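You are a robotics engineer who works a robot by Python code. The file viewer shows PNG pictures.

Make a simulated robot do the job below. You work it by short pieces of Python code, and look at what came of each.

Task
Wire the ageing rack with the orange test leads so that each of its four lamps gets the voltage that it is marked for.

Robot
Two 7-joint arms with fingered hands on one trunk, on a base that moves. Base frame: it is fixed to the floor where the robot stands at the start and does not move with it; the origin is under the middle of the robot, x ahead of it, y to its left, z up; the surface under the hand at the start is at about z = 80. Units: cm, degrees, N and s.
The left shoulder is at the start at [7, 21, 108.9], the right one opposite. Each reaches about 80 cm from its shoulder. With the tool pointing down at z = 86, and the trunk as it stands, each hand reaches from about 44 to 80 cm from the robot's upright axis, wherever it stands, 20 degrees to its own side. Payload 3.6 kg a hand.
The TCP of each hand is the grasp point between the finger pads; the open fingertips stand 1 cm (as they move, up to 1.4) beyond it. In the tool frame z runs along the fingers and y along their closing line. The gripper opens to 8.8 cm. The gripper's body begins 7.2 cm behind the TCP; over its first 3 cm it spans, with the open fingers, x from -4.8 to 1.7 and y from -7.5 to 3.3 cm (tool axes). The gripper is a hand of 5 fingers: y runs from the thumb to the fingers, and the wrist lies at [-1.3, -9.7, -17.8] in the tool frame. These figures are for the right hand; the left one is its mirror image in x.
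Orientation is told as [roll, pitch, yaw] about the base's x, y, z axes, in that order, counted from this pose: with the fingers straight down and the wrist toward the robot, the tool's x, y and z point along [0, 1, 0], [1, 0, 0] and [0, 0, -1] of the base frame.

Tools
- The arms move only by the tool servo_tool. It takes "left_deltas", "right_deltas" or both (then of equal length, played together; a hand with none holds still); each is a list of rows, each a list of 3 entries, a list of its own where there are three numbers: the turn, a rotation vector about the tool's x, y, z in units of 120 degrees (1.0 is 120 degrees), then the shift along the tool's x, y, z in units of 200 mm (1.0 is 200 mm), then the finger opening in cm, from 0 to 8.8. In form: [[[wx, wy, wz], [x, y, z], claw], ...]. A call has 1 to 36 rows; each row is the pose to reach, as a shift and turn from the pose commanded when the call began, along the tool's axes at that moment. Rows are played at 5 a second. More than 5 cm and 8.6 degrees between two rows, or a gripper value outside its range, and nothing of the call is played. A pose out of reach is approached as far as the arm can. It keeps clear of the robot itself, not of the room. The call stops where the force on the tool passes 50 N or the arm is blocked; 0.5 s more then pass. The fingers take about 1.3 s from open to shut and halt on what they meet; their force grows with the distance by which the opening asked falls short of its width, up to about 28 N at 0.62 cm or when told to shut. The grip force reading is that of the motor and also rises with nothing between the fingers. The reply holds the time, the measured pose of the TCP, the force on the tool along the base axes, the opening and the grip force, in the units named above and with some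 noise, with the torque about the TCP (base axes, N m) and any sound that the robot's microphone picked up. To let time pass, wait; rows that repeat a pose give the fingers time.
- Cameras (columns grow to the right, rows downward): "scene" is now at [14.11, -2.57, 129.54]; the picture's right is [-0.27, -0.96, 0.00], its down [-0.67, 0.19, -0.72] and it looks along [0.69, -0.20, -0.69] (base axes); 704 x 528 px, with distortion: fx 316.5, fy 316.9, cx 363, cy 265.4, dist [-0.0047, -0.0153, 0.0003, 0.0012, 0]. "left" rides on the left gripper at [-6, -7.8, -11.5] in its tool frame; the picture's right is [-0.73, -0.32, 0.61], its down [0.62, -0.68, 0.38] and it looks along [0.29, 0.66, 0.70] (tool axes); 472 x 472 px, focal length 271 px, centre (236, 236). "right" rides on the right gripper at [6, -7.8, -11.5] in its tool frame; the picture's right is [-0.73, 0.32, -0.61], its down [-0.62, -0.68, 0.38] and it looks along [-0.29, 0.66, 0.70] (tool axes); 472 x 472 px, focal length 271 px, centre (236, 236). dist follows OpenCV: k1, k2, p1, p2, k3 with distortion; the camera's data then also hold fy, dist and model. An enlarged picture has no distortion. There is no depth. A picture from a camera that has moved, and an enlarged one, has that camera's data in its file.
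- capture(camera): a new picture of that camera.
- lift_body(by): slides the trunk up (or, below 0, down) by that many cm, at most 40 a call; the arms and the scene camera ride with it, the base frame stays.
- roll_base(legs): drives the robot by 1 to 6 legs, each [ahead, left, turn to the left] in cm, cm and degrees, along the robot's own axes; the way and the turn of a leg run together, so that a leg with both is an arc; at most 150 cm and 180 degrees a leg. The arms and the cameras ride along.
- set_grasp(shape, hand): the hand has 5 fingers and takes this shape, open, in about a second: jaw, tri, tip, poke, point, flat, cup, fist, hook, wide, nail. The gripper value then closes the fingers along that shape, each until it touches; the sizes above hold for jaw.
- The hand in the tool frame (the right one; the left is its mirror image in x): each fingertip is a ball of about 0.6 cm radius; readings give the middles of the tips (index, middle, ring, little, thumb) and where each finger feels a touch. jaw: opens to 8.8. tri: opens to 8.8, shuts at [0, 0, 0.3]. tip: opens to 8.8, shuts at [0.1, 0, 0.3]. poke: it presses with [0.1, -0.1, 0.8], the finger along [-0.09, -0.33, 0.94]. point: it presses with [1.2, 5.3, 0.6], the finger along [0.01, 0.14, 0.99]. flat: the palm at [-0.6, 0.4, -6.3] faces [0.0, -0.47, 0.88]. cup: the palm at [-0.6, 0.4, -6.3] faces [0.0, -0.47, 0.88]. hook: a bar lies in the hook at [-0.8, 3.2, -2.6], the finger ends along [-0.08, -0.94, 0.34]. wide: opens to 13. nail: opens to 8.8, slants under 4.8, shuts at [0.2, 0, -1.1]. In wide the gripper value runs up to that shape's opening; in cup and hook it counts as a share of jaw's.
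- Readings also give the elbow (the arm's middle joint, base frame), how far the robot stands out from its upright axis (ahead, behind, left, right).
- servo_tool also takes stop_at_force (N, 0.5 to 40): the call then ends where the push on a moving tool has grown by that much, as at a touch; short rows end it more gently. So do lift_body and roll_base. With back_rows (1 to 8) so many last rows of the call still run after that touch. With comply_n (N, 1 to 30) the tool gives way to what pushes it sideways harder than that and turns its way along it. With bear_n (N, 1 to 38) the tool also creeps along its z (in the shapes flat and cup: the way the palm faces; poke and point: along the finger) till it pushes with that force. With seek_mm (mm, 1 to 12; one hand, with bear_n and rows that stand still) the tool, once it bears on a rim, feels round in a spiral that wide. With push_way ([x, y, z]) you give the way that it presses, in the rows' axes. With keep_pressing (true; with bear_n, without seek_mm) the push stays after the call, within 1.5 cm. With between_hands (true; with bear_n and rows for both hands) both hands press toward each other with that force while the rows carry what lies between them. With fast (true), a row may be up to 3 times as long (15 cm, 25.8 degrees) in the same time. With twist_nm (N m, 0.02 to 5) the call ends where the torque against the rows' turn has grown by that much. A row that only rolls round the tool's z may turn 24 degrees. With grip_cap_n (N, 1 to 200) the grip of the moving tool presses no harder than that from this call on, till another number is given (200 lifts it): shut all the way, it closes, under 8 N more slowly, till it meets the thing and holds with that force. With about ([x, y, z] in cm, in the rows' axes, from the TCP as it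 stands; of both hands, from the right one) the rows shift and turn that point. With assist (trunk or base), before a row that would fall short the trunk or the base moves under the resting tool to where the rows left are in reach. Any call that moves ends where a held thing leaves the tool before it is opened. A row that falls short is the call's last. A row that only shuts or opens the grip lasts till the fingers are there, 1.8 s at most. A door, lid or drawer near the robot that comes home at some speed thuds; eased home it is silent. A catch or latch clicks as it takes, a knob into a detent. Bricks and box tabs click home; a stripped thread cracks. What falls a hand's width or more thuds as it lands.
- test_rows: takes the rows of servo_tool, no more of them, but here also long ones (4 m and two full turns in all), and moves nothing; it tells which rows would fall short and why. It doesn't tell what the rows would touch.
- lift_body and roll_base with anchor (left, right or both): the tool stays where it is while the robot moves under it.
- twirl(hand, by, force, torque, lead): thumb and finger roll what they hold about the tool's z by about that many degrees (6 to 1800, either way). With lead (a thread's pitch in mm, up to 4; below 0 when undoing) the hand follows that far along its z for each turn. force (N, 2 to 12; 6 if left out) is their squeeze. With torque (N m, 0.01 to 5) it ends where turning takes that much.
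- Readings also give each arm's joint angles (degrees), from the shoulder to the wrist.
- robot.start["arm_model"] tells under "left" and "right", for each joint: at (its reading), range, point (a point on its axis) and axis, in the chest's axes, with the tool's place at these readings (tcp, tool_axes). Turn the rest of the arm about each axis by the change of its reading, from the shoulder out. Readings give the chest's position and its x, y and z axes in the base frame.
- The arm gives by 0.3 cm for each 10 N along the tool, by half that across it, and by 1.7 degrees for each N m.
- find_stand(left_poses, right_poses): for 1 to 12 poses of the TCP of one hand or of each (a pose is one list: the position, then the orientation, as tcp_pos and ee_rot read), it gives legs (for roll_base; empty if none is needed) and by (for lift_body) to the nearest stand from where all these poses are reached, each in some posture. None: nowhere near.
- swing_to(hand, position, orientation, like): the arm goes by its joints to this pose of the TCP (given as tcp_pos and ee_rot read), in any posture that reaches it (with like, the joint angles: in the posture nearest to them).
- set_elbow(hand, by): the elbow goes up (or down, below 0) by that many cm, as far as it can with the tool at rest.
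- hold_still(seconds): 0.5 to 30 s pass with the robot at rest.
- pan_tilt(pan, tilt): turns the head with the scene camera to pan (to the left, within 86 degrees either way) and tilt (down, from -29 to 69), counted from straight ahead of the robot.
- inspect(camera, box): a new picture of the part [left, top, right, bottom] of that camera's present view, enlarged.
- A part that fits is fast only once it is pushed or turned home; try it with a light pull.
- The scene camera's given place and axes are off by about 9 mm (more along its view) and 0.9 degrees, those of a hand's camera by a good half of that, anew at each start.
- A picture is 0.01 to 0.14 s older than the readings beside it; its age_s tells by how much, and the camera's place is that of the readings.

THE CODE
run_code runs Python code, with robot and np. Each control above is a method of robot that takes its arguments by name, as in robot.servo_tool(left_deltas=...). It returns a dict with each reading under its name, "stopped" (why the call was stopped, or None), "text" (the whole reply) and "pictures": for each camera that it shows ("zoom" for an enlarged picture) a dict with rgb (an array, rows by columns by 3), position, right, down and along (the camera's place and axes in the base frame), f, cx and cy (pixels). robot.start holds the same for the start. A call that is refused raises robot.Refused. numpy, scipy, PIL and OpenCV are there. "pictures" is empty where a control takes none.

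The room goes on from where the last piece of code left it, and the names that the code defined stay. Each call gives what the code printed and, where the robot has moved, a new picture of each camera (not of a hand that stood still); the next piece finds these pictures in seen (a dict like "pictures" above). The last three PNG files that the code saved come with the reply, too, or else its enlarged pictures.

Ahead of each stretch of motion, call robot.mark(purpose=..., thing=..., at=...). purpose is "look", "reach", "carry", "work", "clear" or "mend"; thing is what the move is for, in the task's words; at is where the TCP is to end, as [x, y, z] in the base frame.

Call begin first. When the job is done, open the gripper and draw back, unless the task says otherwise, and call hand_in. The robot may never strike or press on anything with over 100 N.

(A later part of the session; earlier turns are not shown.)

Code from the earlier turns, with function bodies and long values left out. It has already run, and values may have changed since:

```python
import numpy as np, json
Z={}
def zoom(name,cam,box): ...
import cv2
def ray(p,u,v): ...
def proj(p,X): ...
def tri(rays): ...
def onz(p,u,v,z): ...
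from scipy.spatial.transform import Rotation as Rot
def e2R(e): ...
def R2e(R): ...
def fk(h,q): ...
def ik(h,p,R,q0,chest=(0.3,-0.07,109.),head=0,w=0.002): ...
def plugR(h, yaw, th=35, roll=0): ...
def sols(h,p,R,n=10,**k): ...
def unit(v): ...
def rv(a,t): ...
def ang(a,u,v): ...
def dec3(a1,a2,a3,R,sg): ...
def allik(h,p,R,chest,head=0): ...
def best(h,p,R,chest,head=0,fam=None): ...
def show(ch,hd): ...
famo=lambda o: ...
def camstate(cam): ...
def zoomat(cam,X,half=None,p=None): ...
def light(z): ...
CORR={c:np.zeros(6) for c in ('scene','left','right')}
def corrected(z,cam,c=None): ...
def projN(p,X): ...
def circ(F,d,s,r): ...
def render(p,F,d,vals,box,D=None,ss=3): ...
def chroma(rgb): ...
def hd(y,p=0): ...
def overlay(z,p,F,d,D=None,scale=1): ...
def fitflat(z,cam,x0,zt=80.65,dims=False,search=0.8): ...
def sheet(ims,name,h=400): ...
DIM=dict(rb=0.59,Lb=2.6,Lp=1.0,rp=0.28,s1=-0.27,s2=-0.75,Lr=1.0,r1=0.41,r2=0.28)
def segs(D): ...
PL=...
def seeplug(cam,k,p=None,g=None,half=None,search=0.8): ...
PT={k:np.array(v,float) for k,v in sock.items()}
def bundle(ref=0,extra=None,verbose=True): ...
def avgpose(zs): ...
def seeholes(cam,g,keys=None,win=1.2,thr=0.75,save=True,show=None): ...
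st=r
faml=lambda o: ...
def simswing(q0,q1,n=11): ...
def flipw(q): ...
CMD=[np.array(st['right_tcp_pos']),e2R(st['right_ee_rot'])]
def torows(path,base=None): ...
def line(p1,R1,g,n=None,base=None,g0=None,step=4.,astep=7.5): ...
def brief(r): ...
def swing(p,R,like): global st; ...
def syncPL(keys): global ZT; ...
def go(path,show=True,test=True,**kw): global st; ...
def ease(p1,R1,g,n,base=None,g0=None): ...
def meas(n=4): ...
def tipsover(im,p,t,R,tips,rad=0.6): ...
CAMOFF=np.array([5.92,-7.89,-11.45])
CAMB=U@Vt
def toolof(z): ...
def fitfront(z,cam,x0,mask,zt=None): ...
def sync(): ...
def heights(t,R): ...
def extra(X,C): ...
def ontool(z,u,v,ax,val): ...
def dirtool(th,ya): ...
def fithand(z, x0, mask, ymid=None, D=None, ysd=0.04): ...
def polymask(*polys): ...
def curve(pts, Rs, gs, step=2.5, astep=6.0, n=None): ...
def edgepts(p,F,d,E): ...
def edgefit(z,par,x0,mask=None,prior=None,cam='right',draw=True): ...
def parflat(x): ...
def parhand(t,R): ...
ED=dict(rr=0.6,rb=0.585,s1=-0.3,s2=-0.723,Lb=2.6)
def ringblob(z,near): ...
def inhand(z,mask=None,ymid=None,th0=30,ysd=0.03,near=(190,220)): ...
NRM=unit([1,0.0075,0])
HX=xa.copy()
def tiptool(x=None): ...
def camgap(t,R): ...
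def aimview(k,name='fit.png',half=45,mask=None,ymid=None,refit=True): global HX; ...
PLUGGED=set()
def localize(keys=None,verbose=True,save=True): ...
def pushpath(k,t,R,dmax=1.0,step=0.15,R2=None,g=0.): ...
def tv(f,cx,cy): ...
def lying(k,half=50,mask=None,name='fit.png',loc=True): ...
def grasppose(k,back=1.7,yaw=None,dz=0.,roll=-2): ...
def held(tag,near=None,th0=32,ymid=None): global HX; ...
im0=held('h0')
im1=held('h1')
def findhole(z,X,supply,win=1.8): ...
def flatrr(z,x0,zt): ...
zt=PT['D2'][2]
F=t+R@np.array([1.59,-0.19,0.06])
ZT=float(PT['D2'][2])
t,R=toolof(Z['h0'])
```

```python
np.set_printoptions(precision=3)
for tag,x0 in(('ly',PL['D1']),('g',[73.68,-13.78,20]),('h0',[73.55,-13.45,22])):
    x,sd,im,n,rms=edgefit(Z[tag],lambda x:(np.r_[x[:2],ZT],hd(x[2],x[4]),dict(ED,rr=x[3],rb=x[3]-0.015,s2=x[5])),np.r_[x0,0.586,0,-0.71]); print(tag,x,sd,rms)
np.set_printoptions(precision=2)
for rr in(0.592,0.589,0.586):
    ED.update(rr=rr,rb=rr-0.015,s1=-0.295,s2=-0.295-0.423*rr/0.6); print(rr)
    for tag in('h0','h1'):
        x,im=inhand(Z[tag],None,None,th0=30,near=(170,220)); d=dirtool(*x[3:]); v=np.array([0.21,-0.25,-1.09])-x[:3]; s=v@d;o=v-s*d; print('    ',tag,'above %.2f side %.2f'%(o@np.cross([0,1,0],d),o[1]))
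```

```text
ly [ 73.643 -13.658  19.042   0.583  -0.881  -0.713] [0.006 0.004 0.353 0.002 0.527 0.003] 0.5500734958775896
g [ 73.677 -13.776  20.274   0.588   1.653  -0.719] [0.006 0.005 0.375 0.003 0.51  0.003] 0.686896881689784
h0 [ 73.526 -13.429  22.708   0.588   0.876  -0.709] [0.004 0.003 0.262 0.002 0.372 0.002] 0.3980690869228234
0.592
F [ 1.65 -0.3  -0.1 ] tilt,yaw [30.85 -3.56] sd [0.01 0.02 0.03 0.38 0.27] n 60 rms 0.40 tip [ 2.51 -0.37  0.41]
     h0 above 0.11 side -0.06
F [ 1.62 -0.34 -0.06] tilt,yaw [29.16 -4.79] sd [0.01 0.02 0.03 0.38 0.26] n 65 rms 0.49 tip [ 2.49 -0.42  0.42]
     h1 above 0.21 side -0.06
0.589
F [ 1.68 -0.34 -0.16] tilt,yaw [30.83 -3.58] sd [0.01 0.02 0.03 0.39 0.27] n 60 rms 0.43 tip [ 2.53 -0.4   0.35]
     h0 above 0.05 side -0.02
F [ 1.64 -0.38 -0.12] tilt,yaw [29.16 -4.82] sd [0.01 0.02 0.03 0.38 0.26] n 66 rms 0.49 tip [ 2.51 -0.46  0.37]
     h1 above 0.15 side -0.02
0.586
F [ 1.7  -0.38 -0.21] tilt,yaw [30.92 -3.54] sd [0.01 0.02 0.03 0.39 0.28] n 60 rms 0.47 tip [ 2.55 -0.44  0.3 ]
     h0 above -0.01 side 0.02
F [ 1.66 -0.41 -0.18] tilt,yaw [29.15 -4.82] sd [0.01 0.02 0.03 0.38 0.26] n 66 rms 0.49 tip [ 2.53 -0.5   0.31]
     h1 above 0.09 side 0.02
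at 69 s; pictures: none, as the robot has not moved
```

```python
ED.update(rr=0.589,rb=0.574,s1=-0.295,s2=-0.71); DIM.update(rb=0.574,s1=-0.295,s2=-0.71,Lp=0.92,Lb=2.62,rp=0.275)
im=held('h1',th0=29)
def alignR(dyaw=0,dpitch=0,roll=3):
    # hand orientation that puts the held plug along the socket axis (plus small offsets)
    R=plugR('right',0,HX[3],roll); d=R@dirtool(*HX[3:]); w=hd(0.43+dyaw,dpitch); ax=np.cross(d,w)
    return Rot.from_rotvec(unit(ax)*np.arctan2(np.linalg.norm(ax),d@w)).as_matrix()@R
R1=alignR(2,1.5,3); goal=PT['S24']-0.35*NRM-R1@tiptool(); print(goal,camgap(goal,R1),camgap(goal+1.27*NRM,R1))
t,R=localize()
robot.mark(purpose='carry',thing='plug to the 24 V supply socket',at=goal.tolist())
go(ease(goal,R1,0,6),test=False)
def aimview(k,name='fit.png',half=45,refit=True):
    global HX
    t,R=localize(); p=corrected(camstate('right'),'right')
    z=dict(zoomat('right',t+R@(HX[:3]-0.3*dirtool(*HX[3:])),half=half,p=p)); z['position']=t+R@CAMOFF; z['right'],z['down'],z['along']=(R@CAMB).T; Z['aim']=z
    zc=corrected(z,'right')
    if refit:
        x,im=inhand(z,None,None,th0=HX[3],near=proj(zc,t+R@(HX[:3]-0.5*dirtool(*HX[3:])))); HX=x
    else: im=overlay(z,zc,t+R@HX[:3],R@dirtool(*HX[3:]),scale=1.6)
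    for rr in(0.315,0.385): cv2.polylines(im,[np.round(((projN(zc,circ(PT[k],NRM,0,rr))+.5)*1.6-.5)*16).astype(np.int32)],True,(255,255,255),1,cv2.LINE_AA,4)
    raw=cv2.resize((255*(z['rgb']/255.)**0.7).astype(np.uint8),None,fx=1.6,fy=1.6,interpolation=cv2.INTER_CUBIC)
    sheet([raw,im],name,755); d=R@dirtool(*HX[3:])
    print('tip-hole',t+R@tiptool()-PT[k],'F-hole',t+R@HX[:3]-PT[k],'plug yaw,pitch',np.degrees([np.arctan2(d[1],d[0]),np.arcsin(d[2])]),'camgap %.2f'%camgap(t,R))
    return t,R
t,R=aimview('S24')
```

```text
F [ 1.64 -0.38 -0.13] tilt,yaw [29.17 -4.78] sd [0.01 0.02 0.03 0.38 0.26] n 65 rms 0.48 tip [ 2.51 -0.46  0.36]
   pinch at s=-1.72, tips above axis by 0.13, side -0.05
[ 72.02 -14.31  82.3 ] 1.635300076282085 0.36530007628208216
localize ['S12', 'S24', 'S36', 'S48', 'L12', 'L48', 'L24'] [-0.04  0.02  0.01 -0.09  0.03  0.01] res 0.4
stopped: None | t 70.6
  right_tcp_pos [71.98, -14.35, 82.16]
  right_ee_rot [30.4, 3.0, -92.1]
  right_force [0.5, 0.4, -0.2]
  right_moment [0.02, 0.01, -0.01]
  right_gripper_width 0.63
  right_grasp_force 3.4
  right_joint angles [31.4, 0.4, 62.3, 68.8, 118.8, 54.3, -80.2]
  right_elbow [33.85, 1.45, 102.13]
  chest position [0.28, 4.29, 127.88]
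  > right_fingertips: [[0.2, 0.76, -1.02], [-0.68, -0.34, -4.58], [-2.1, -0.53, -5.19], [-3.12, -0.62, -5.7], [0.22, -1.33, -1.14]]
  > right_touch: [[0.11, 0.39, -0.99], -, -, -, [0.19, -0.84, -1.09]]
  > right joints allow a turn about the tool's z of: [230.0, -300.0]
localize ['S12', 'S24', 'S36', 'S48', 'L12', 'L48'] [ 0.01 -0.02 -0.15 -0.07 -0.02  0.03] res 0.7
F [ 1.62 -0.38 -0.07] tilt,yaw [28.27 -6.19] sd [0.01 0.02 0.03 0.37 0.24] n 64 rms 0.49 tip [ 2.49 -0.49  0.4 ]
tip-hole [-0.42  0.02 -0.13] F-hole [-1.34 -0.04 -0.17] plug yaw,pitch [4.   2.62] camgap 1.77
at 71 s; pictures: scene, right, fit.png
```

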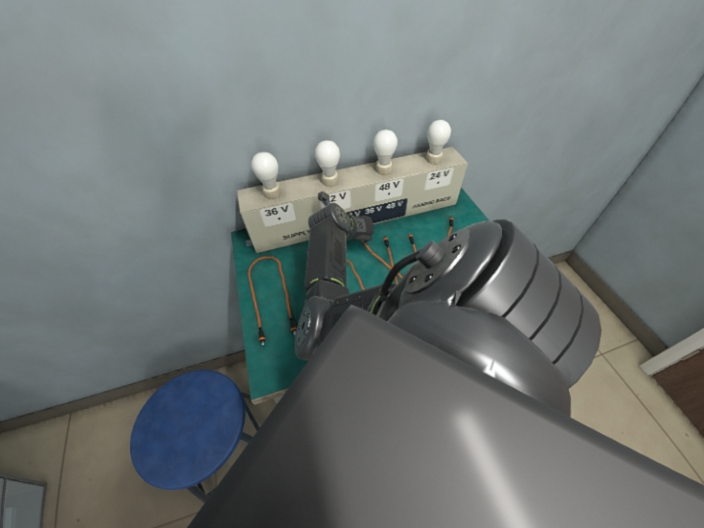

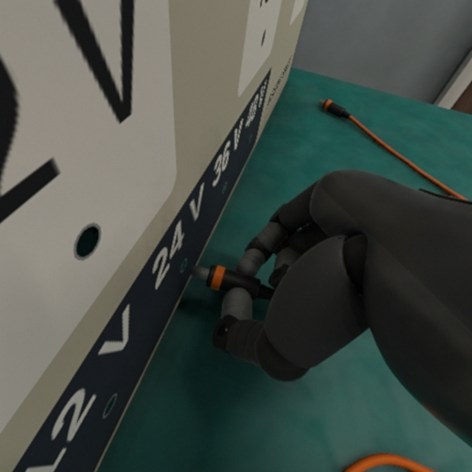

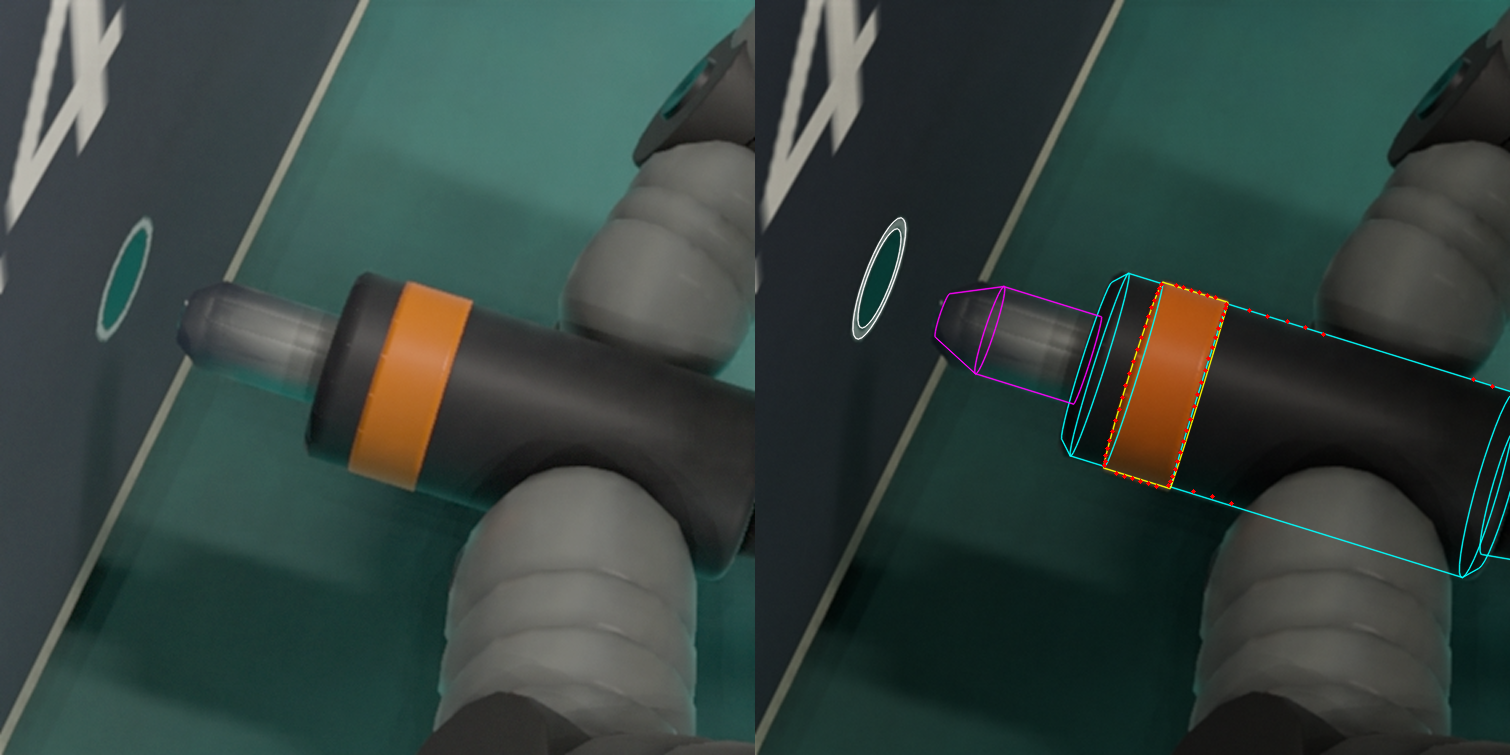

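```python
def pushpath(k,t,R,dmax,step=0.2,g=0.,R2=None):
    ball=tiptool()-0.3*dirtool(*HX[3:]); s0=(t+R@tiptool()-PT[k])@NRM
    ss=np.linspace(s0,dmax,max(2,int(np.ceil((dmax-s0)/step))+1))[1:]
    R=R if R2 is None else R2
    return [(PT[k]+(s-0.3)*NRM-R@ball,R,g) for s in ss]
robot.mark(purpose='work',thing='plug into the 24 V supply socket',at=(t+1.35*NRM).tolist())
go(pushpath('S24',t,R,0.4),test=False,stop_at_force=2.5)
t,R=aimview('S24')
```

```text
stopped: None | t 72.0
  right_tcp_pos [72.83, -14.28, 82.41]
  right_ee_rot [30.6, 3.0, -92.2]
  right_force [-2.3, -0.4, 0.1]
  right_moment [0.02, -0.01, 0.01]
  right_gripper_width 0.64
  right_grasp_force 3.0
  right_joint angles [32.5, 1.9, 62.0, 66.3, 118.2, 54.2, -79.3]
  right_elbow [34.82, 1.17, 102.74]
  chest position [0.22, 4.27, 127.88]
  > right_fingertips: [[0.2, 0.76, -1.02], [-0.68, -0.34, -4.58], [-2.1, -0.53, -5.19], [-3.12, -0.62, -5.7], [0.14, -1.12, -1.19]]
  > right_touch: [[0.16, 0.34, -1.02], -, -, -, [0.07, -0.8, -1.08]]
  > right joints allow a turn about the tool's z of: [230.0, -290.0]
localize ['S12', 'S36', 'S48', 'L12', 'L48'] [-0.14  0.02 -0.08 -0.02 -0.03 -0.  ] res 0.3
F [ 1.27 -0.31 -0.  ] tilt,yaw [33.23 -5.22] sd [0.01 0.02 0.03 0.4  0.26] n 62 rms 0.52 tip [ 2.1  -0.4   0.54]
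tip-hole [ 0.2  -0.11 -0.2 ] F-hole [-0.72 -0.17 -0.17] plug yaw,pitch [ 3.24 -2.26] camgap 0.89
at 72 s; pictures: scene, right, fit.png
```

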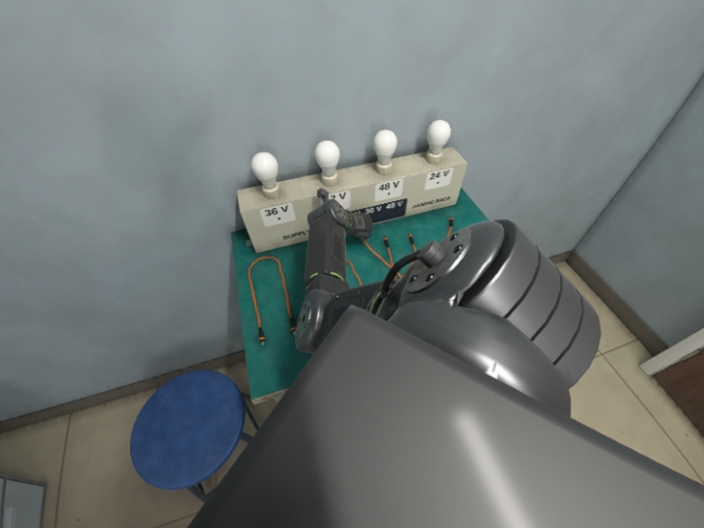

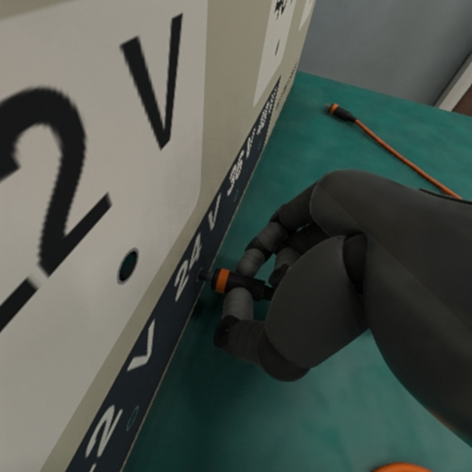

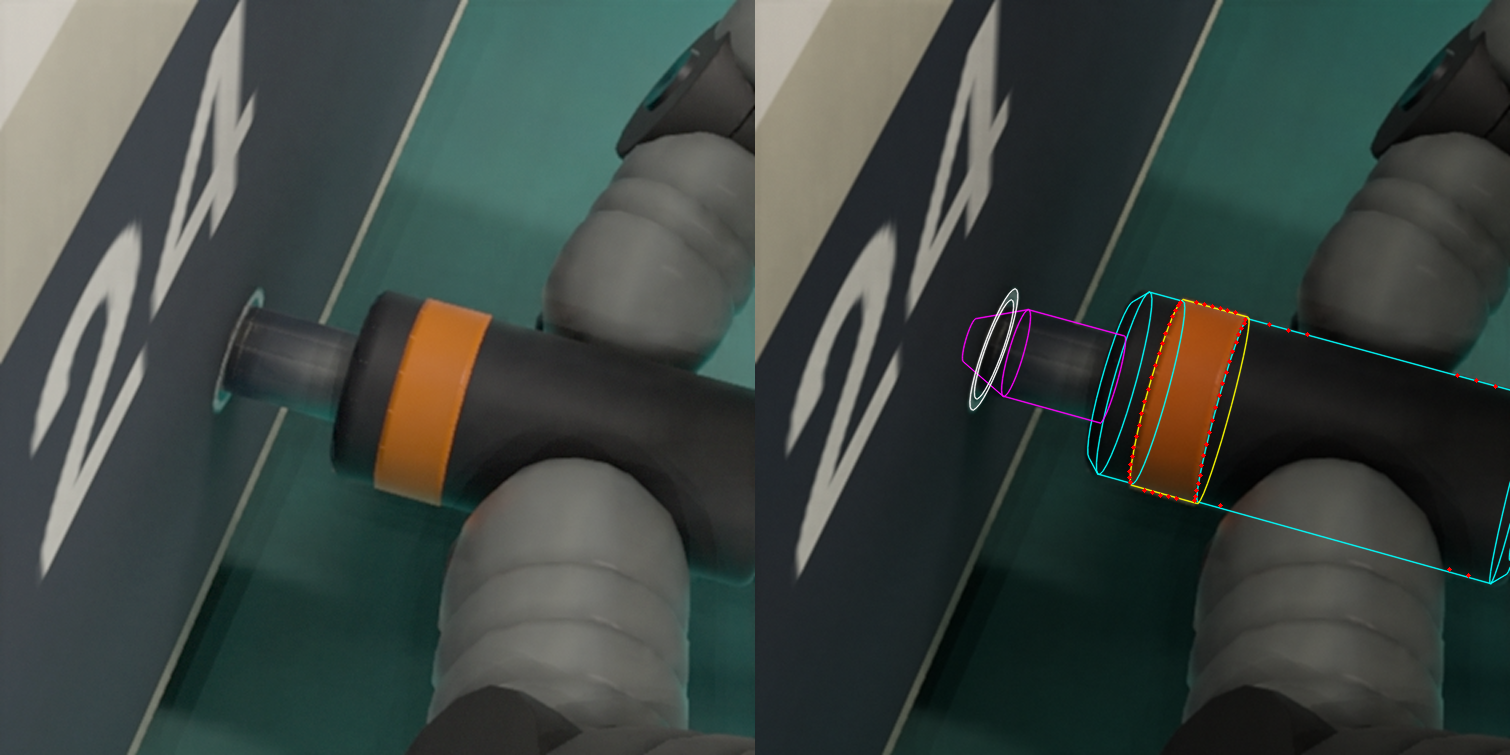

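```python
go([(t,R,0.)]*2,test=False,grip_cap_n=14)
t,R=aimview('S24')
```

```text
stopped: None | t 72.9
  right_tcp_pos [72.87, -14.17, 82.44]
  right_ee_rot [30.6, 3.0, -92.2]
  right_force [-2.3, -0.4, 0.5]
  right_moment [0.03, 0.02, 0.01]
  right_gripper_width 0.47
  right_grasp_force 6.5
  right_joint angles [32.5, 2.0, 62.0, 66.2, 118.2, 54.2, -79.3]
  right_elbow [34.86, 1.48, 102.69]
  chest position [0.25, 4.31, 127.88]
  > right_mean force: [-2.07, 0.17, 0.22]
  > right_fingertips: [[0.32, 0.73, -1.03], [-0.75, -0.23, -4.91], [-2.11, -0.4, -5.31], [-3.11, -0.52, -5.86], [0.12, -1.12, -1.2]]
  > right_touch: [[0.22, 0.39, -0.92], -, -, -, [0.22, -0.73, -0.88]]
  > right joints allow a turn about the tool's z of: [230.0, -290.0]
localize ['S12', 'S36', 'S48', 'L12', 'L48'] [-0.   -0.03 -0.02 -0.1  -0.01  0.05] res 0.5
F [ 1.25 -0.25  0.  ] tilt,yaw [32.25 -4.2 ] sd [0.01 0.02 0.03 0.39 0.26] n 61 rms 0.55 tip [ 2.09 -0.32  0.54]
tip-hole [ 0.23 -0.13 -0.22] F-hole [-0.69 -0.17 -0.2 ] plug yaw,pitch [ 2.21 -1.38] camgap 0.85
at 73 s; pictures: scene, fit.png
```

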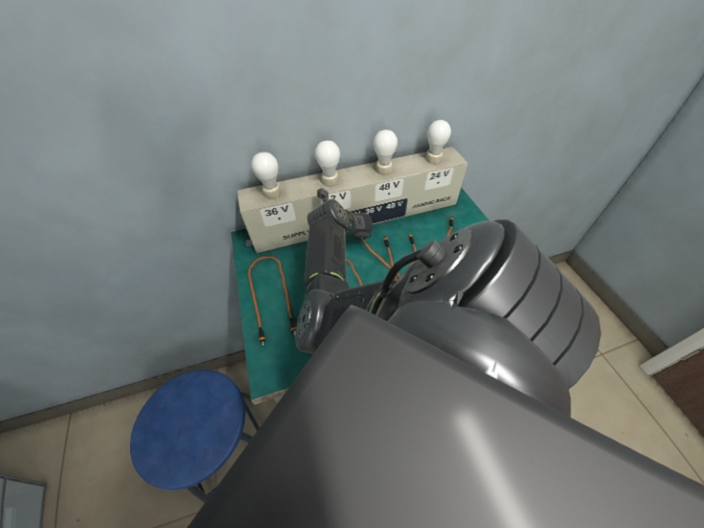

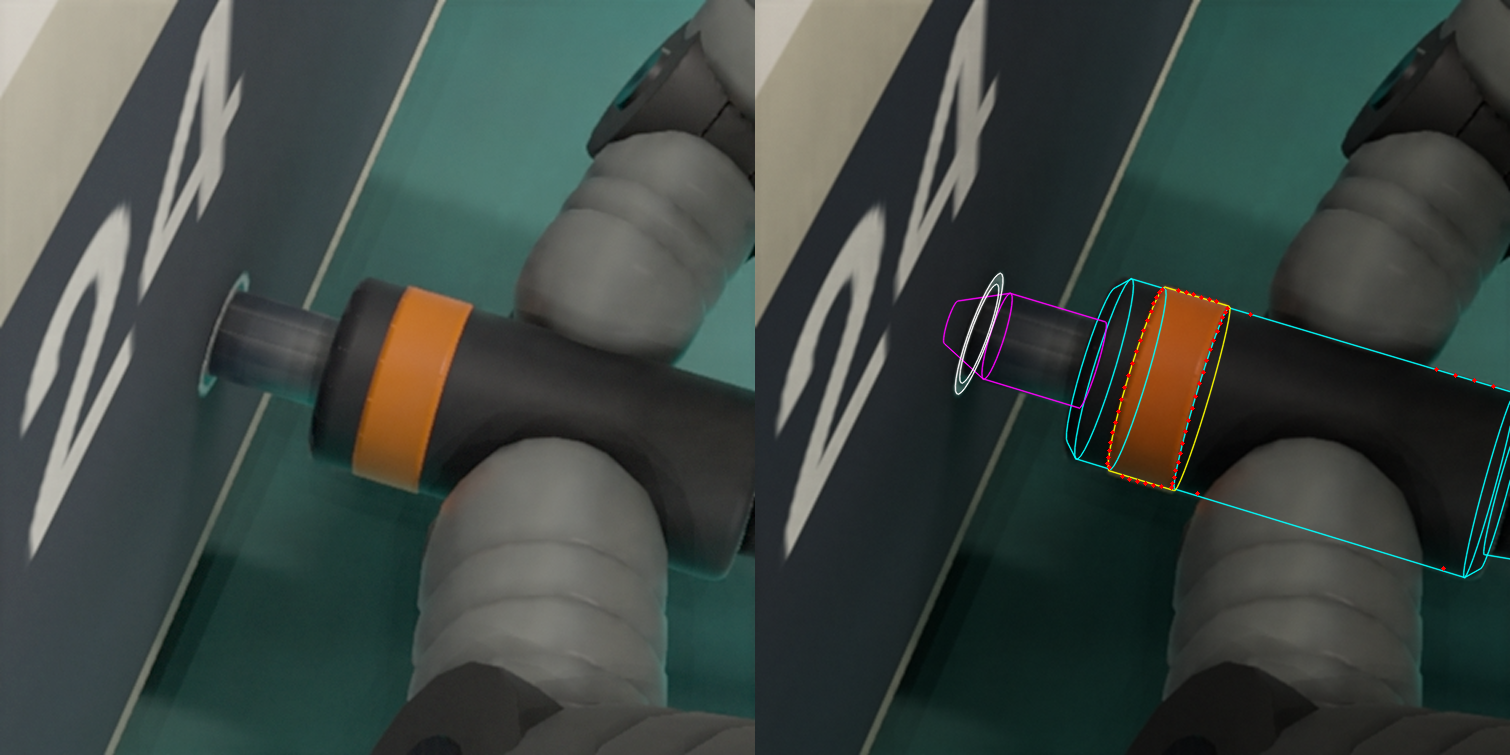

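```python
PINCH=np.array([0.22,-0.2,-1.0])
def pushrows(t,R,dist,n,dtilt=0,side=(0,0,0),g=0.):
    c=t+R@PINCH; out=[]
    for i in range(1,n+1):
        Ri=Rot.from_euler('y',-dtilt*i/n,degrees=True).as_matrix()@R
        out.append((c+(dist*NRM+np.array(side))*i/n-Ri@PINCH,Ri,g))
    return out
path=[(t,R,0.)]+pushrows(t,R,0.9,6,3,side=(0,0.06,0)); print(camgap(*path[-1][:2]))
go(path,test=False,grip_cap_n=20,stop_at_force=8)
t,R=aimview('S24')
```

```text
0.6146498636264132
stopped: stopped in row 7 (right hand): the force on the tool changed by as much as was asked; the commanded pose now lies on the row's line, as far along as the tool got | t 75.1
  right_tcp_pos [73.37, -14.08, 82.29]
  right_ee_rot [33.2, 3.2, -92.0]
  right_force [-2.6, -0.3, -0.2]
  right_moment [-0.02, -0.04, 0.0]
  right_gripper_width 0.4
  right_grasp_force 19.8
  right_joint angles [32.0, 2.1, 61.7, 65.5, 118.0, 51.7, -76.5]
  right_elbow [34.47, 1.11, 102.51]
  chest position [0.22, 4.28, 127.88]
  > right_fingertips: [[0.32, 0.73, -1.03], [-0.75, -0.23, -4.91], [-2.1, -0.44, -5.48], [-3.11, -0.52, -5.86], [0.05, -1.11, -1.15]]
  > right_touch: [[0.32, 0.36, -0.7], -, -, -, [0.16, -0.62, -0.82]]
  > right joints allow a turn about the tool's z of: [220.0, -300.0]
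  > stopped in row 7 (right hand): the force on the tool changed by as much as was asked; the commanded pose now lies on the row's line, as far along as the tool got
localize ['S12', 'S36', 'S48', 'L12', 'L48'] [ 0.1  -0.02 -0.11 -0.07 -0.    0.07] res 0.5
F [ 1.1  -0.19 -0.02] tilt,yaw [31.63 -5.46] sd [0.02 0.03 0.04 0.39 0.25] n 54 rms 0.38 tip [ 1.95 -0.28  0.5 ]
tip-hole [ 0.55 -0.15 -0.28] F-hole [-0.37 -0.21 -0.31] plug yaw,pitch [3.37 1.99] camgap 0.99
at 75 s; pictures: scene, right, fit.png
```

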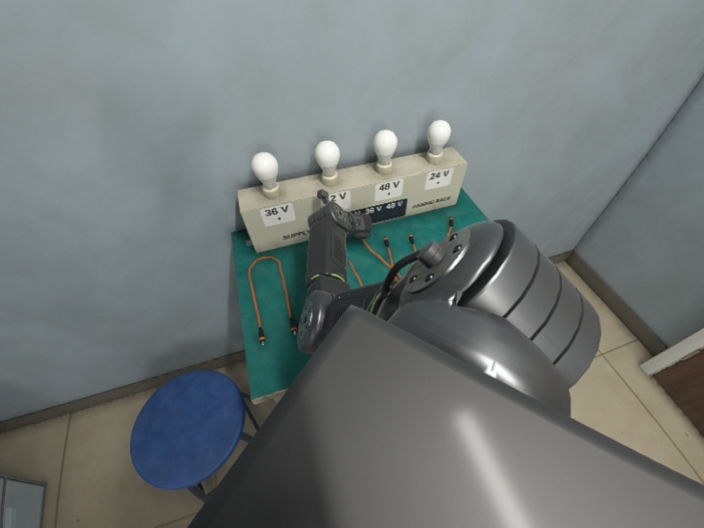

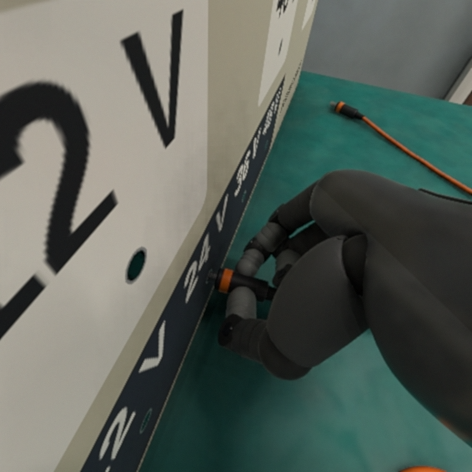

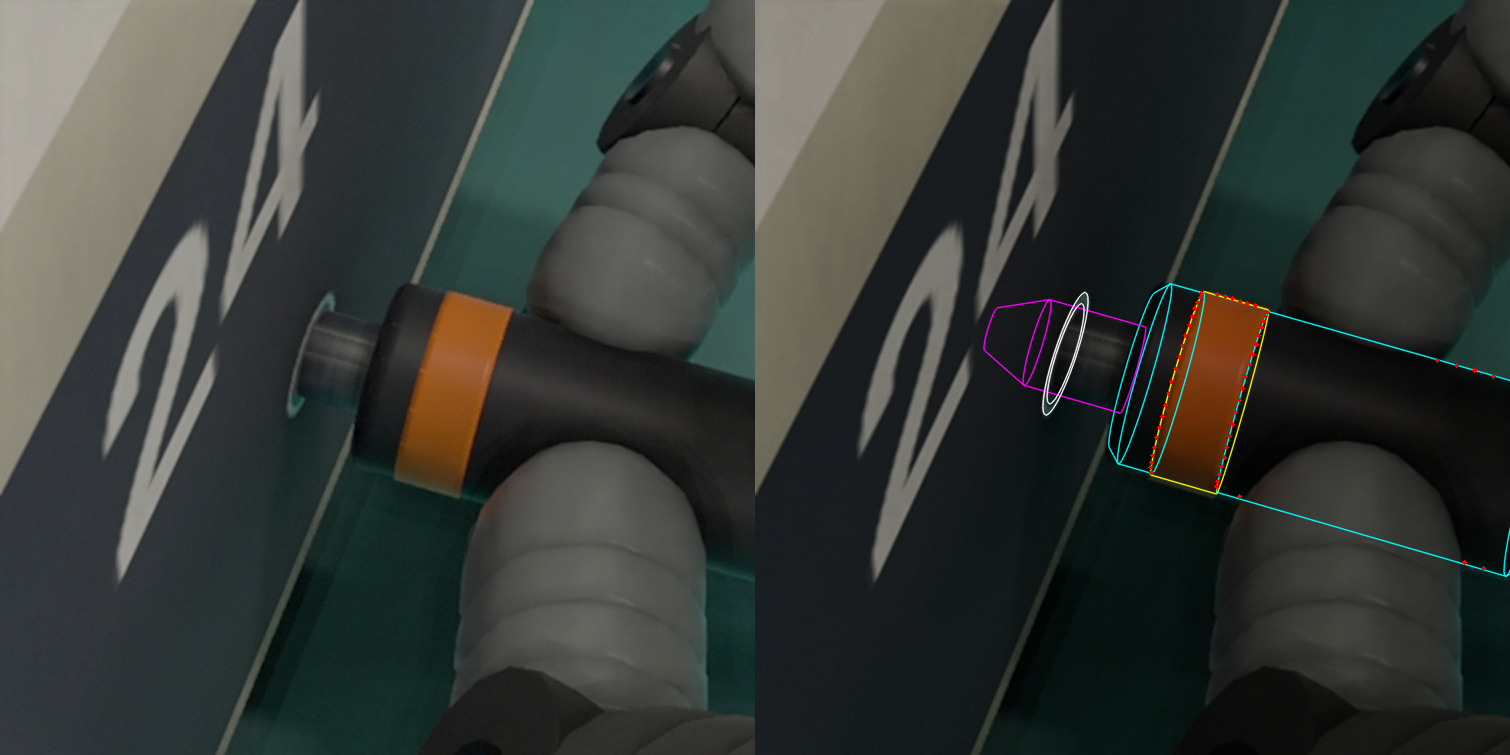

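```python
go(pushrows(t,R,0.9,6,0,side=(0,0.1,0.06)),test=False,stop_at_force=15)
t,R=aimview('S24')
```

```text
stopped: None | t 76.7
  right_tcp_pos [73.77, -14.15, 82.56]
  right_ee_rot [33.0, 3.3, -92.3]
  right_force [-10.5, -1.3, -1.8]
  right_moment [0.01, -0.07, 0.01]
  right_gripper_width 0.38
  right_grasp_force 19.9
  right_joint angles [33.0, 3.3, 61.4, 63.0, 116.9, 52.0, -75.2]
  right_elbow [35.19, 0.67, 102.92]
  chest position [0.23, 4.27, 127.88]
  > right_fingertips: [[0.32, 0.73, -1.03], [-0.75, -0.23, -4.91], [-2.1, -0.44, -5.48], [-3.11, -0.52, -5.86], [-0.11, -1.01, -1.27]]
  > right_touch: [[0.32, 0.34, -0.72], -, -, -, [0.08, -0.72, -0.9]]
  > right joints allow a turn about the tool's z of: [220.0, -280.0]
  > heard: snap
localize ['S12', 'S36', 'S48', 'L12', 'L48'] [ 0.06  0.06 -0.02 -0.04  0.02  0.04] res 0.5
F [ 0.96 -0.15 -0.02] tilt,yaw [34.21 -5.61] sd [0.02 0.03 0.05 0.43 0.27] n 53 rms 0.39 tip [ 1.79 -0.25  0.54]
tip-hole [ 0.96 -0.14 -0.3 ] F-hole [ 0.04 -0.19 -0.29] plug yaw,pitch [ 3.43 -0.76] camgap 0.40
at 77 s; pictures: scene, right, fit.png
```

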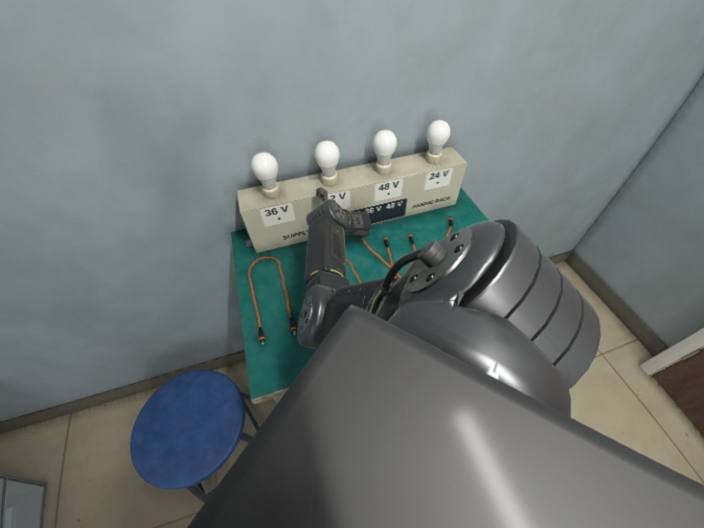

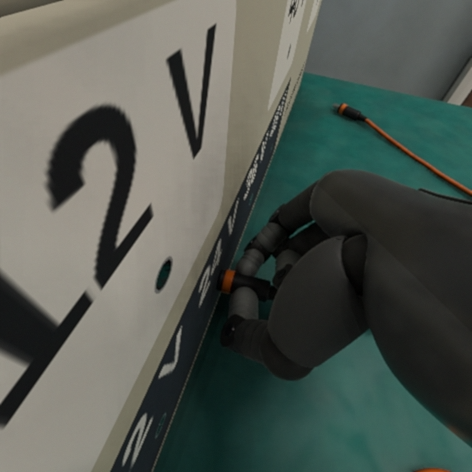

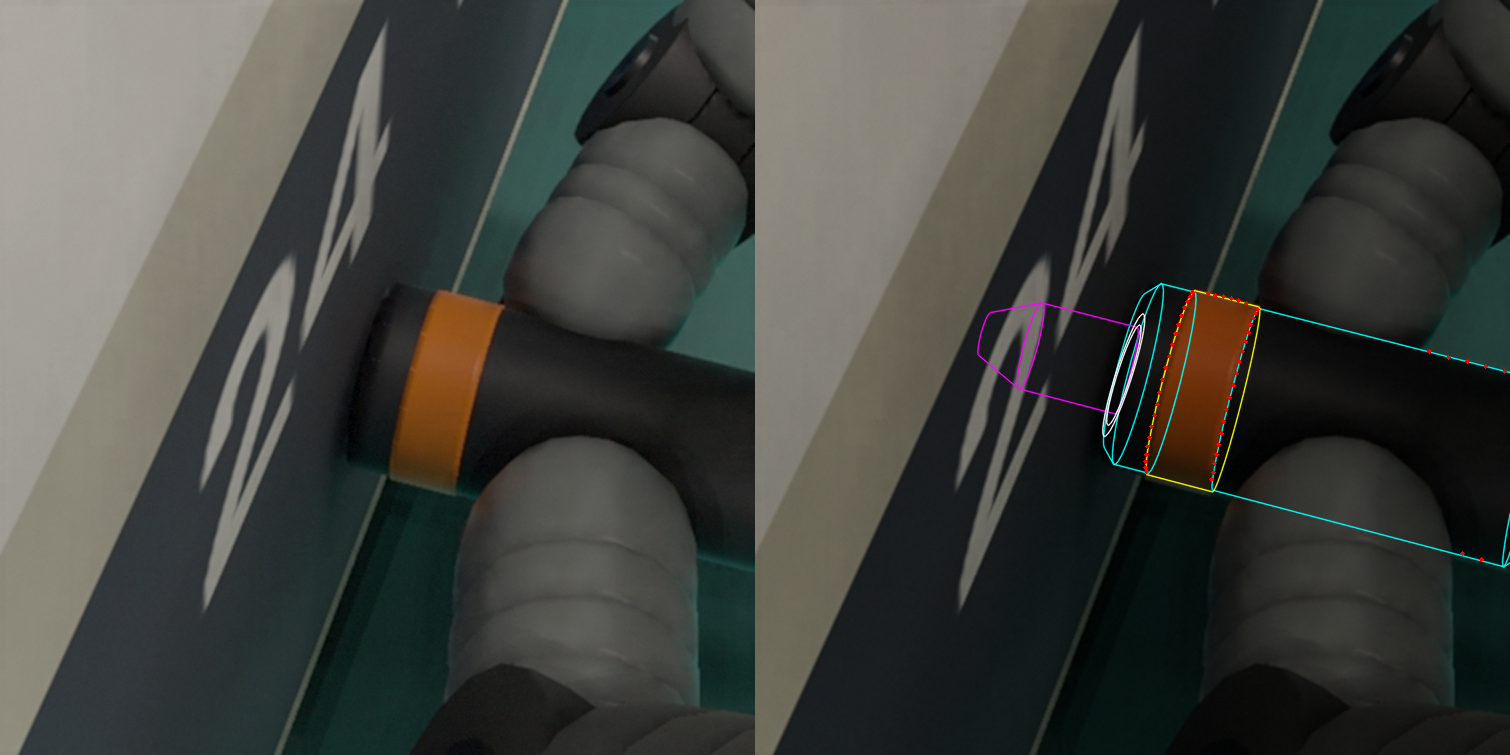

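```python
PLUGGED.add('S24')
robot.mark(purpose='clear',thing='plug in the 24 V supply socket',at=(t+[-1.5,0,1.6]).tolist())
b=t-0.42*NRM+[0,-0.04,-0.05]
go([(b,R,0.),(b,R,2.4),(b+[-0.3,0,0.6],R,2.4),(b+[-1.0,0,1.6],R,2.4)],test=False)
t,R=localize()
def view(X,half,t,R):
    z=dict(zoomat('right',X,half=half,p=corrected(camstate('right'),'right'))); z['position']=t+R@CAMOFF; z['right'],z['down'],z['along']=(R@CAMB).T; return z
z=view(PT['S24']-0.6*NRM,45,t,R); Z['seat']=z
x,sd,im,n,rms=edgefit(z,lambda x:(PT['S24']+x[0]*NRM+[0,x[1]*0.85,-x[1]*0.52],hd(x[2],x[3]),dict(ED,rr=x[4],rb=x[4]-0.015,s2=x[5])),[0,0,0,0,0.589,-0.71]); print(x.round(3).tolist(),sd,n,rms)
x2,sd,im2,n,rms=edgefit(z,lambda x:(PT['S24']+x[:3],hd(x[3],x[4]),ED),[0,0,0,0,0]); print(x2,sd,n,rms)
sheet([im,im2],'fit.png',755)
```

```text
stopped: None | t 78.5
  right_tcp_pos [72.81, -14.2, 84.12]
  right_ee_rot [33.1, 3.3, -92.2]
  right_force [0.2, 0.3, 0.5]
  right_moment [-0.02, 0.01, 0.0]
  right_gripper_width 2.43
  right_grasp_force 0.0
  right_joint angles [32.1, 0.1, 61.9, 71.3, 119.6, 54.0, -80.9]
  right_elbow [33.79, 1.9, 102.57]
  chest position [0.29, 4.28, 127.88]
  > right_fingertips: [[0.06, 1.78, -0.98], [-0.78, -0.32, -3.98], [-2.13, -0.61, -4.64], [-2.97, -0.67, -5.22], [0.24, -1.78, -1.14]]
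  > right joints allow a turn about the tool's z of: [230.0, -360.0]
localize ['S12', 'S36', 'S48', 'L12', 'L48', 'L24'] [ 0.07  0.01  0.02 -0.06 -0.02 -0.  ] res 0.5
[-0.004, -0.015, 2.688, 0.33, 0.586, -0.703] [0.   0.   0.26 0.43 0.   0.  ] 73 0.5620023361199383
[ 0.02 -0.07 -0.11  2.72  0.32] [0.01 0.02 0.04 0.26 0.43] 73 0.5740950254806362
at 78 s; pictures: scene, right, fit.png
```

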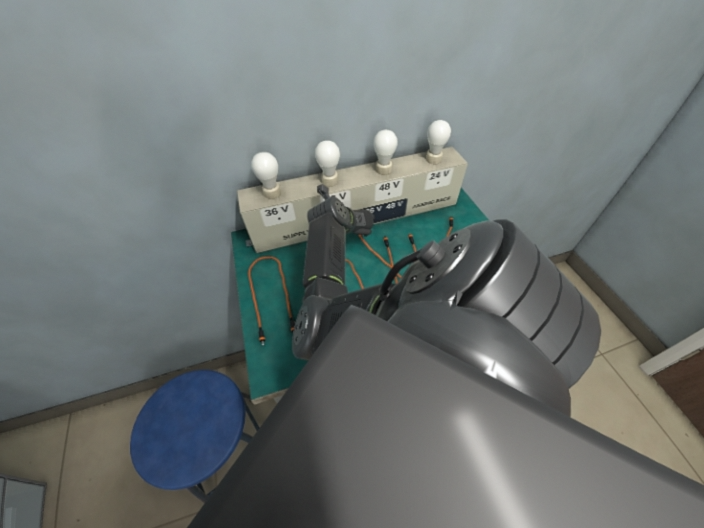

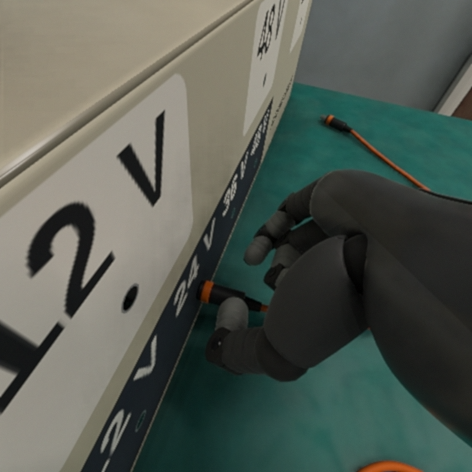

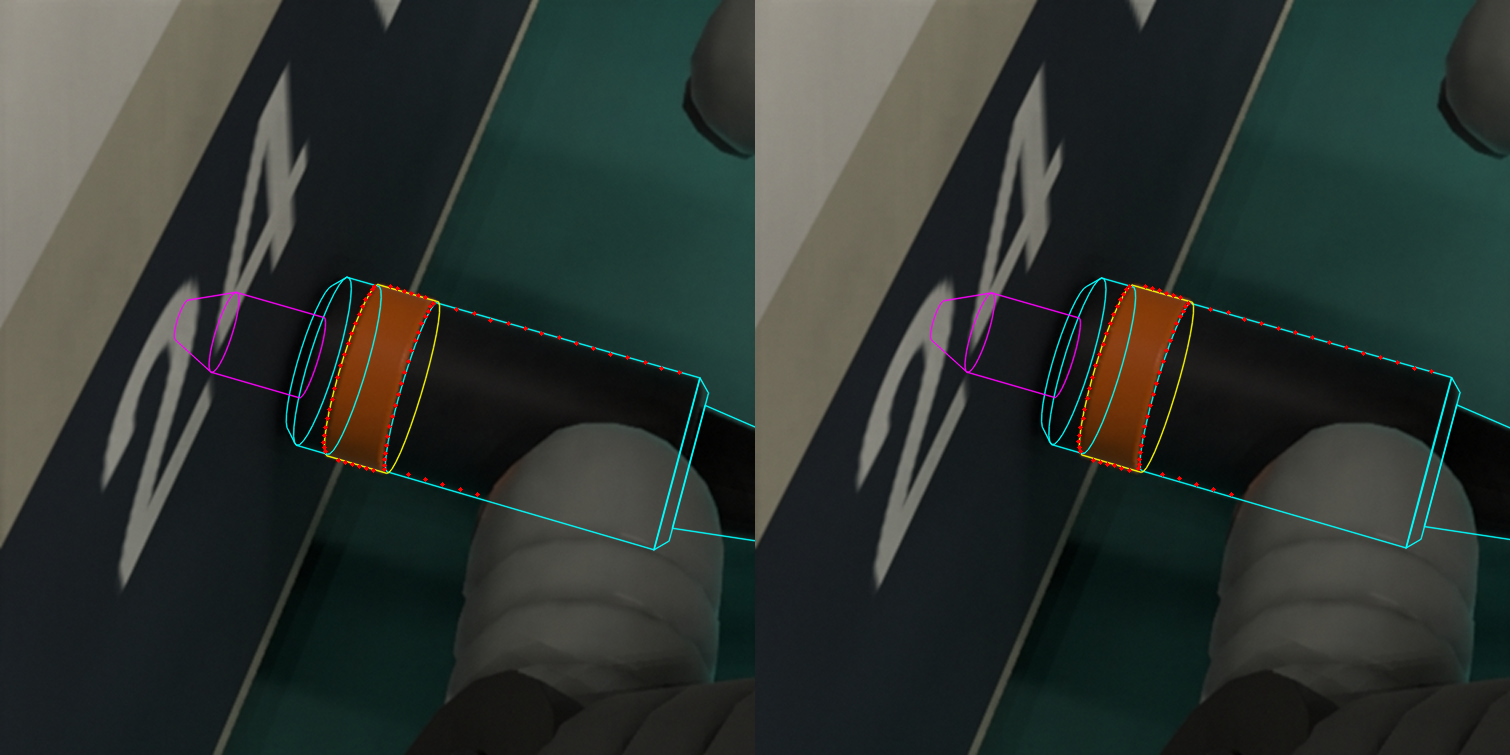

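```python
ED.update(rr=0.585,rb=0.57,s2=-0.702); DIM.update(rb=0.57,s2=-0.702)
def farplug(k,half=40,search=1.0):
    t,R=CMD; p=corrected(camstate('right'),'right')
    z=view(np.r_[PL[k][:2],ZT]-1.5*hd(PL[k][2]),half,t,R)
    x,D,im=fitflat(z,'right',PL[k],zt=ZT,search=search); print(k,x,'was',np.array(PL[k])); return x,im
x,im=farplug('D2'); sheet([im],'far.png',400); PL['D2']=list(x)
def pregrasp(k,back=1.75):
    pg,Rg=grasppose(k,back,roll=0.5); return pg+[0,0,1.9]-1.2*hd(PL[k][2]),Rg,pg
pp,Rg,pg=pregrasp('D2'); print(pp,camgap(pg,Rg))
robot.mark(purpose='reach',thing='second plug of the 24 V lead',at=pg.tolist())
path=curve([[69.5,-17,86],[67.5,-35,85],pp],[plugR('right',-3,32,2),plugR('right',-20,32,1),Rg],[2.3,2.3,2.3],step=3.)
print(len(path)); go(path)
x=lying('D2')
```

```text
D2 [ 69.14 -43.38 -31.07] was [ 69.17 -43.37 -26.38]
[ 66.89 -42.15  81.5 ] 2.182826986798586
14
stopped: None | t 81.8
  right_tcp_pos [66.99, -42.05, 81.31]
  right_ee_rot [32.0, 0.5, -121.3]
  right_force [0.4, -0.1, -0.2]
  right_moment [-0.01, 0.03, -0.01]
  right_gripper_width 2.34
  right_grasp_force 0.0
  right_joint angles [23.8, 30.8, 74.3, 40.7, 118.3, 54.5, -59.6]
  right_elbow [39.01, -14.22, 105.5]
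  chest position [0.3, 4.2, 127.88]
  > right_fingertips: [[0.15, 1.86, -1.0], [-0.78, -0.32, -3.98], [-2.13, -0.61, -4.64], [-2.97, -0.67, -5.22], [0.24, -1.78, -1.14]]
  > right joints allow a turn about the tool's z of: [20.0, -160.0]
localize [] [0. 0. 0. 0. 0. 0.] res None
D2 [ 69.16 -43.29 -25.63] was [ 69.14 -43.38 -31.07] sd [0.   0.   0.21] n 71 rms 0.72
at 82 s; pictures: scene, right, far.png, fit.png
```

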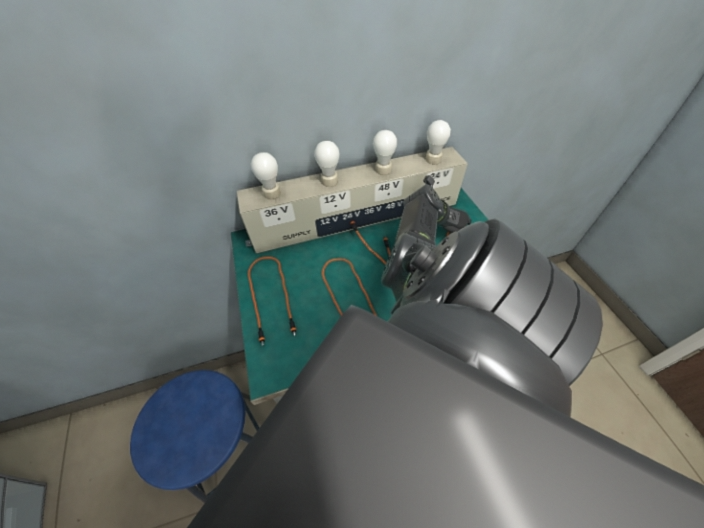

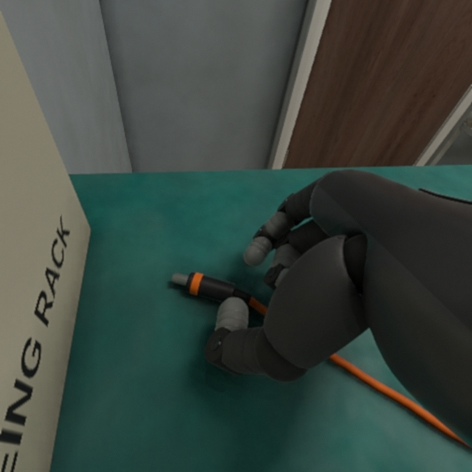

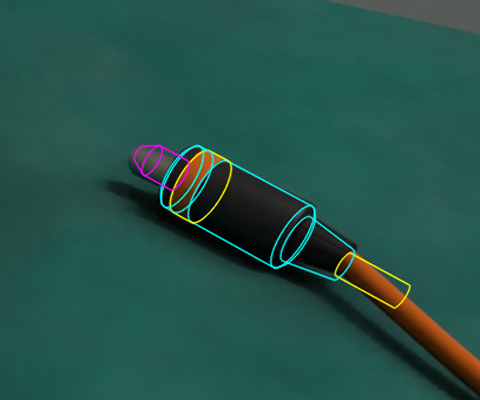

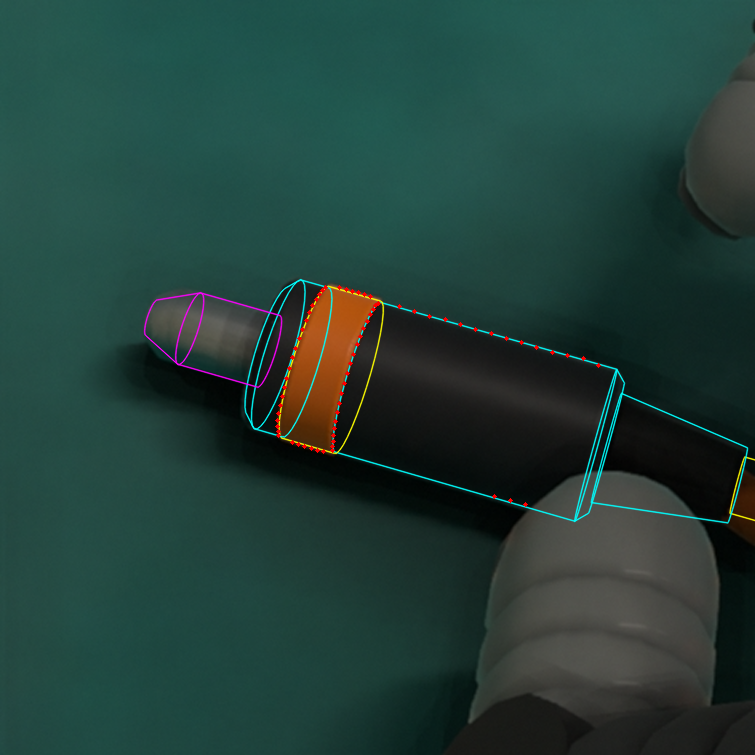

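```python
PL['D2']=list(x)
def descend(k,back=1.75,yawoff=1.0):
    pg,Rg=grasppose(k,back,yaw=PL[k][2]+yawoff,dz=0.13,roll=0.7)
    path=ease(pg+[0,0,0.35],Rg,2.1,4)+[(pg+[0,0,dz],Rg,2.1) for dz in np.arange(0.2,-0.51,-0.12)]
    go(path,stop_at_force=3,show=False,grip_cap_n=10); t,R=sync(); print('down:',st['stopped'] and 'touch',t-pg,st['right_force'],st.get('right_touch'))
    return t,R
def shut():
    t,R=sync()
    go([(t,R,2.1)]*2+[(t,R,0.)]*3,test=False,grip_cap_n=5,bear_n=4.5,push_way=(R.T@np.array([0,0,-1.])).tolist())
    t,R=sync(); heights(t,R)
descend('D2'); shut()
im0=held('h0'); sheet([im0],'fit.png',755)
```

```text
down: touch [ 0.07  0.03 -0.02] [-0.5, -0.2, 0.9] [[-0.16, 1.54, -0.66], None, None, None, None]
stopped: None | t 86.4
  right_tcp_pos [67.88, -42.69, 79.62]
  right_ee_rot [32.1, 0.8, -114.6]
  right_force [0.2, -1.0, 4.3]
  right_moment [-0.01, 0.02, 0.01]
  right_gripper_width 0.84
  right_grasp_force 5.1
  right_joint angles [22.4, 34.9, 73.7, 31.4, 118.9, 46.3, -59.2]
  right_elbow [39.27, -16.34, 106.4]
  chest position [0.29, 4.23, 127.85]
  > right_mean force: [-0.24, -0.73, 3.08]
  > right_fingertips: [[0.3, 0.83, -1.1], [-0.74, -0.29, -4.6], [-2.11, -0.66, -5.2], [-3.01, -0.6, -5.58], [0.19, -1.16, -1.22]]
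  > right_touch: [[0.14, 0.57, -0.94], -, -, -, [0.14, -0.86, -0.98]]
  > right joints allow a turn about the tool's z of: [10.0, -120.0]
tips [ 67.28 -43.5   80.69] [ 67.96 -41.63  80.77]
touch [ 67.34 -43.24  80.47]
touch [ 67.92 -41.94  80.53]
F [ 1.75 -0.32 -0.27] tilt,yaw [32.59  0.47] sd [0.01 0.02 0.03 0.4  0.29] n 59 rms 0.41 tip [ 2.59 -0.31  0.27]
   pinch at s=-1.75, tips above axis by -0.06, side 0.17
at 86 s; pictures: scene, right, fit.png
```

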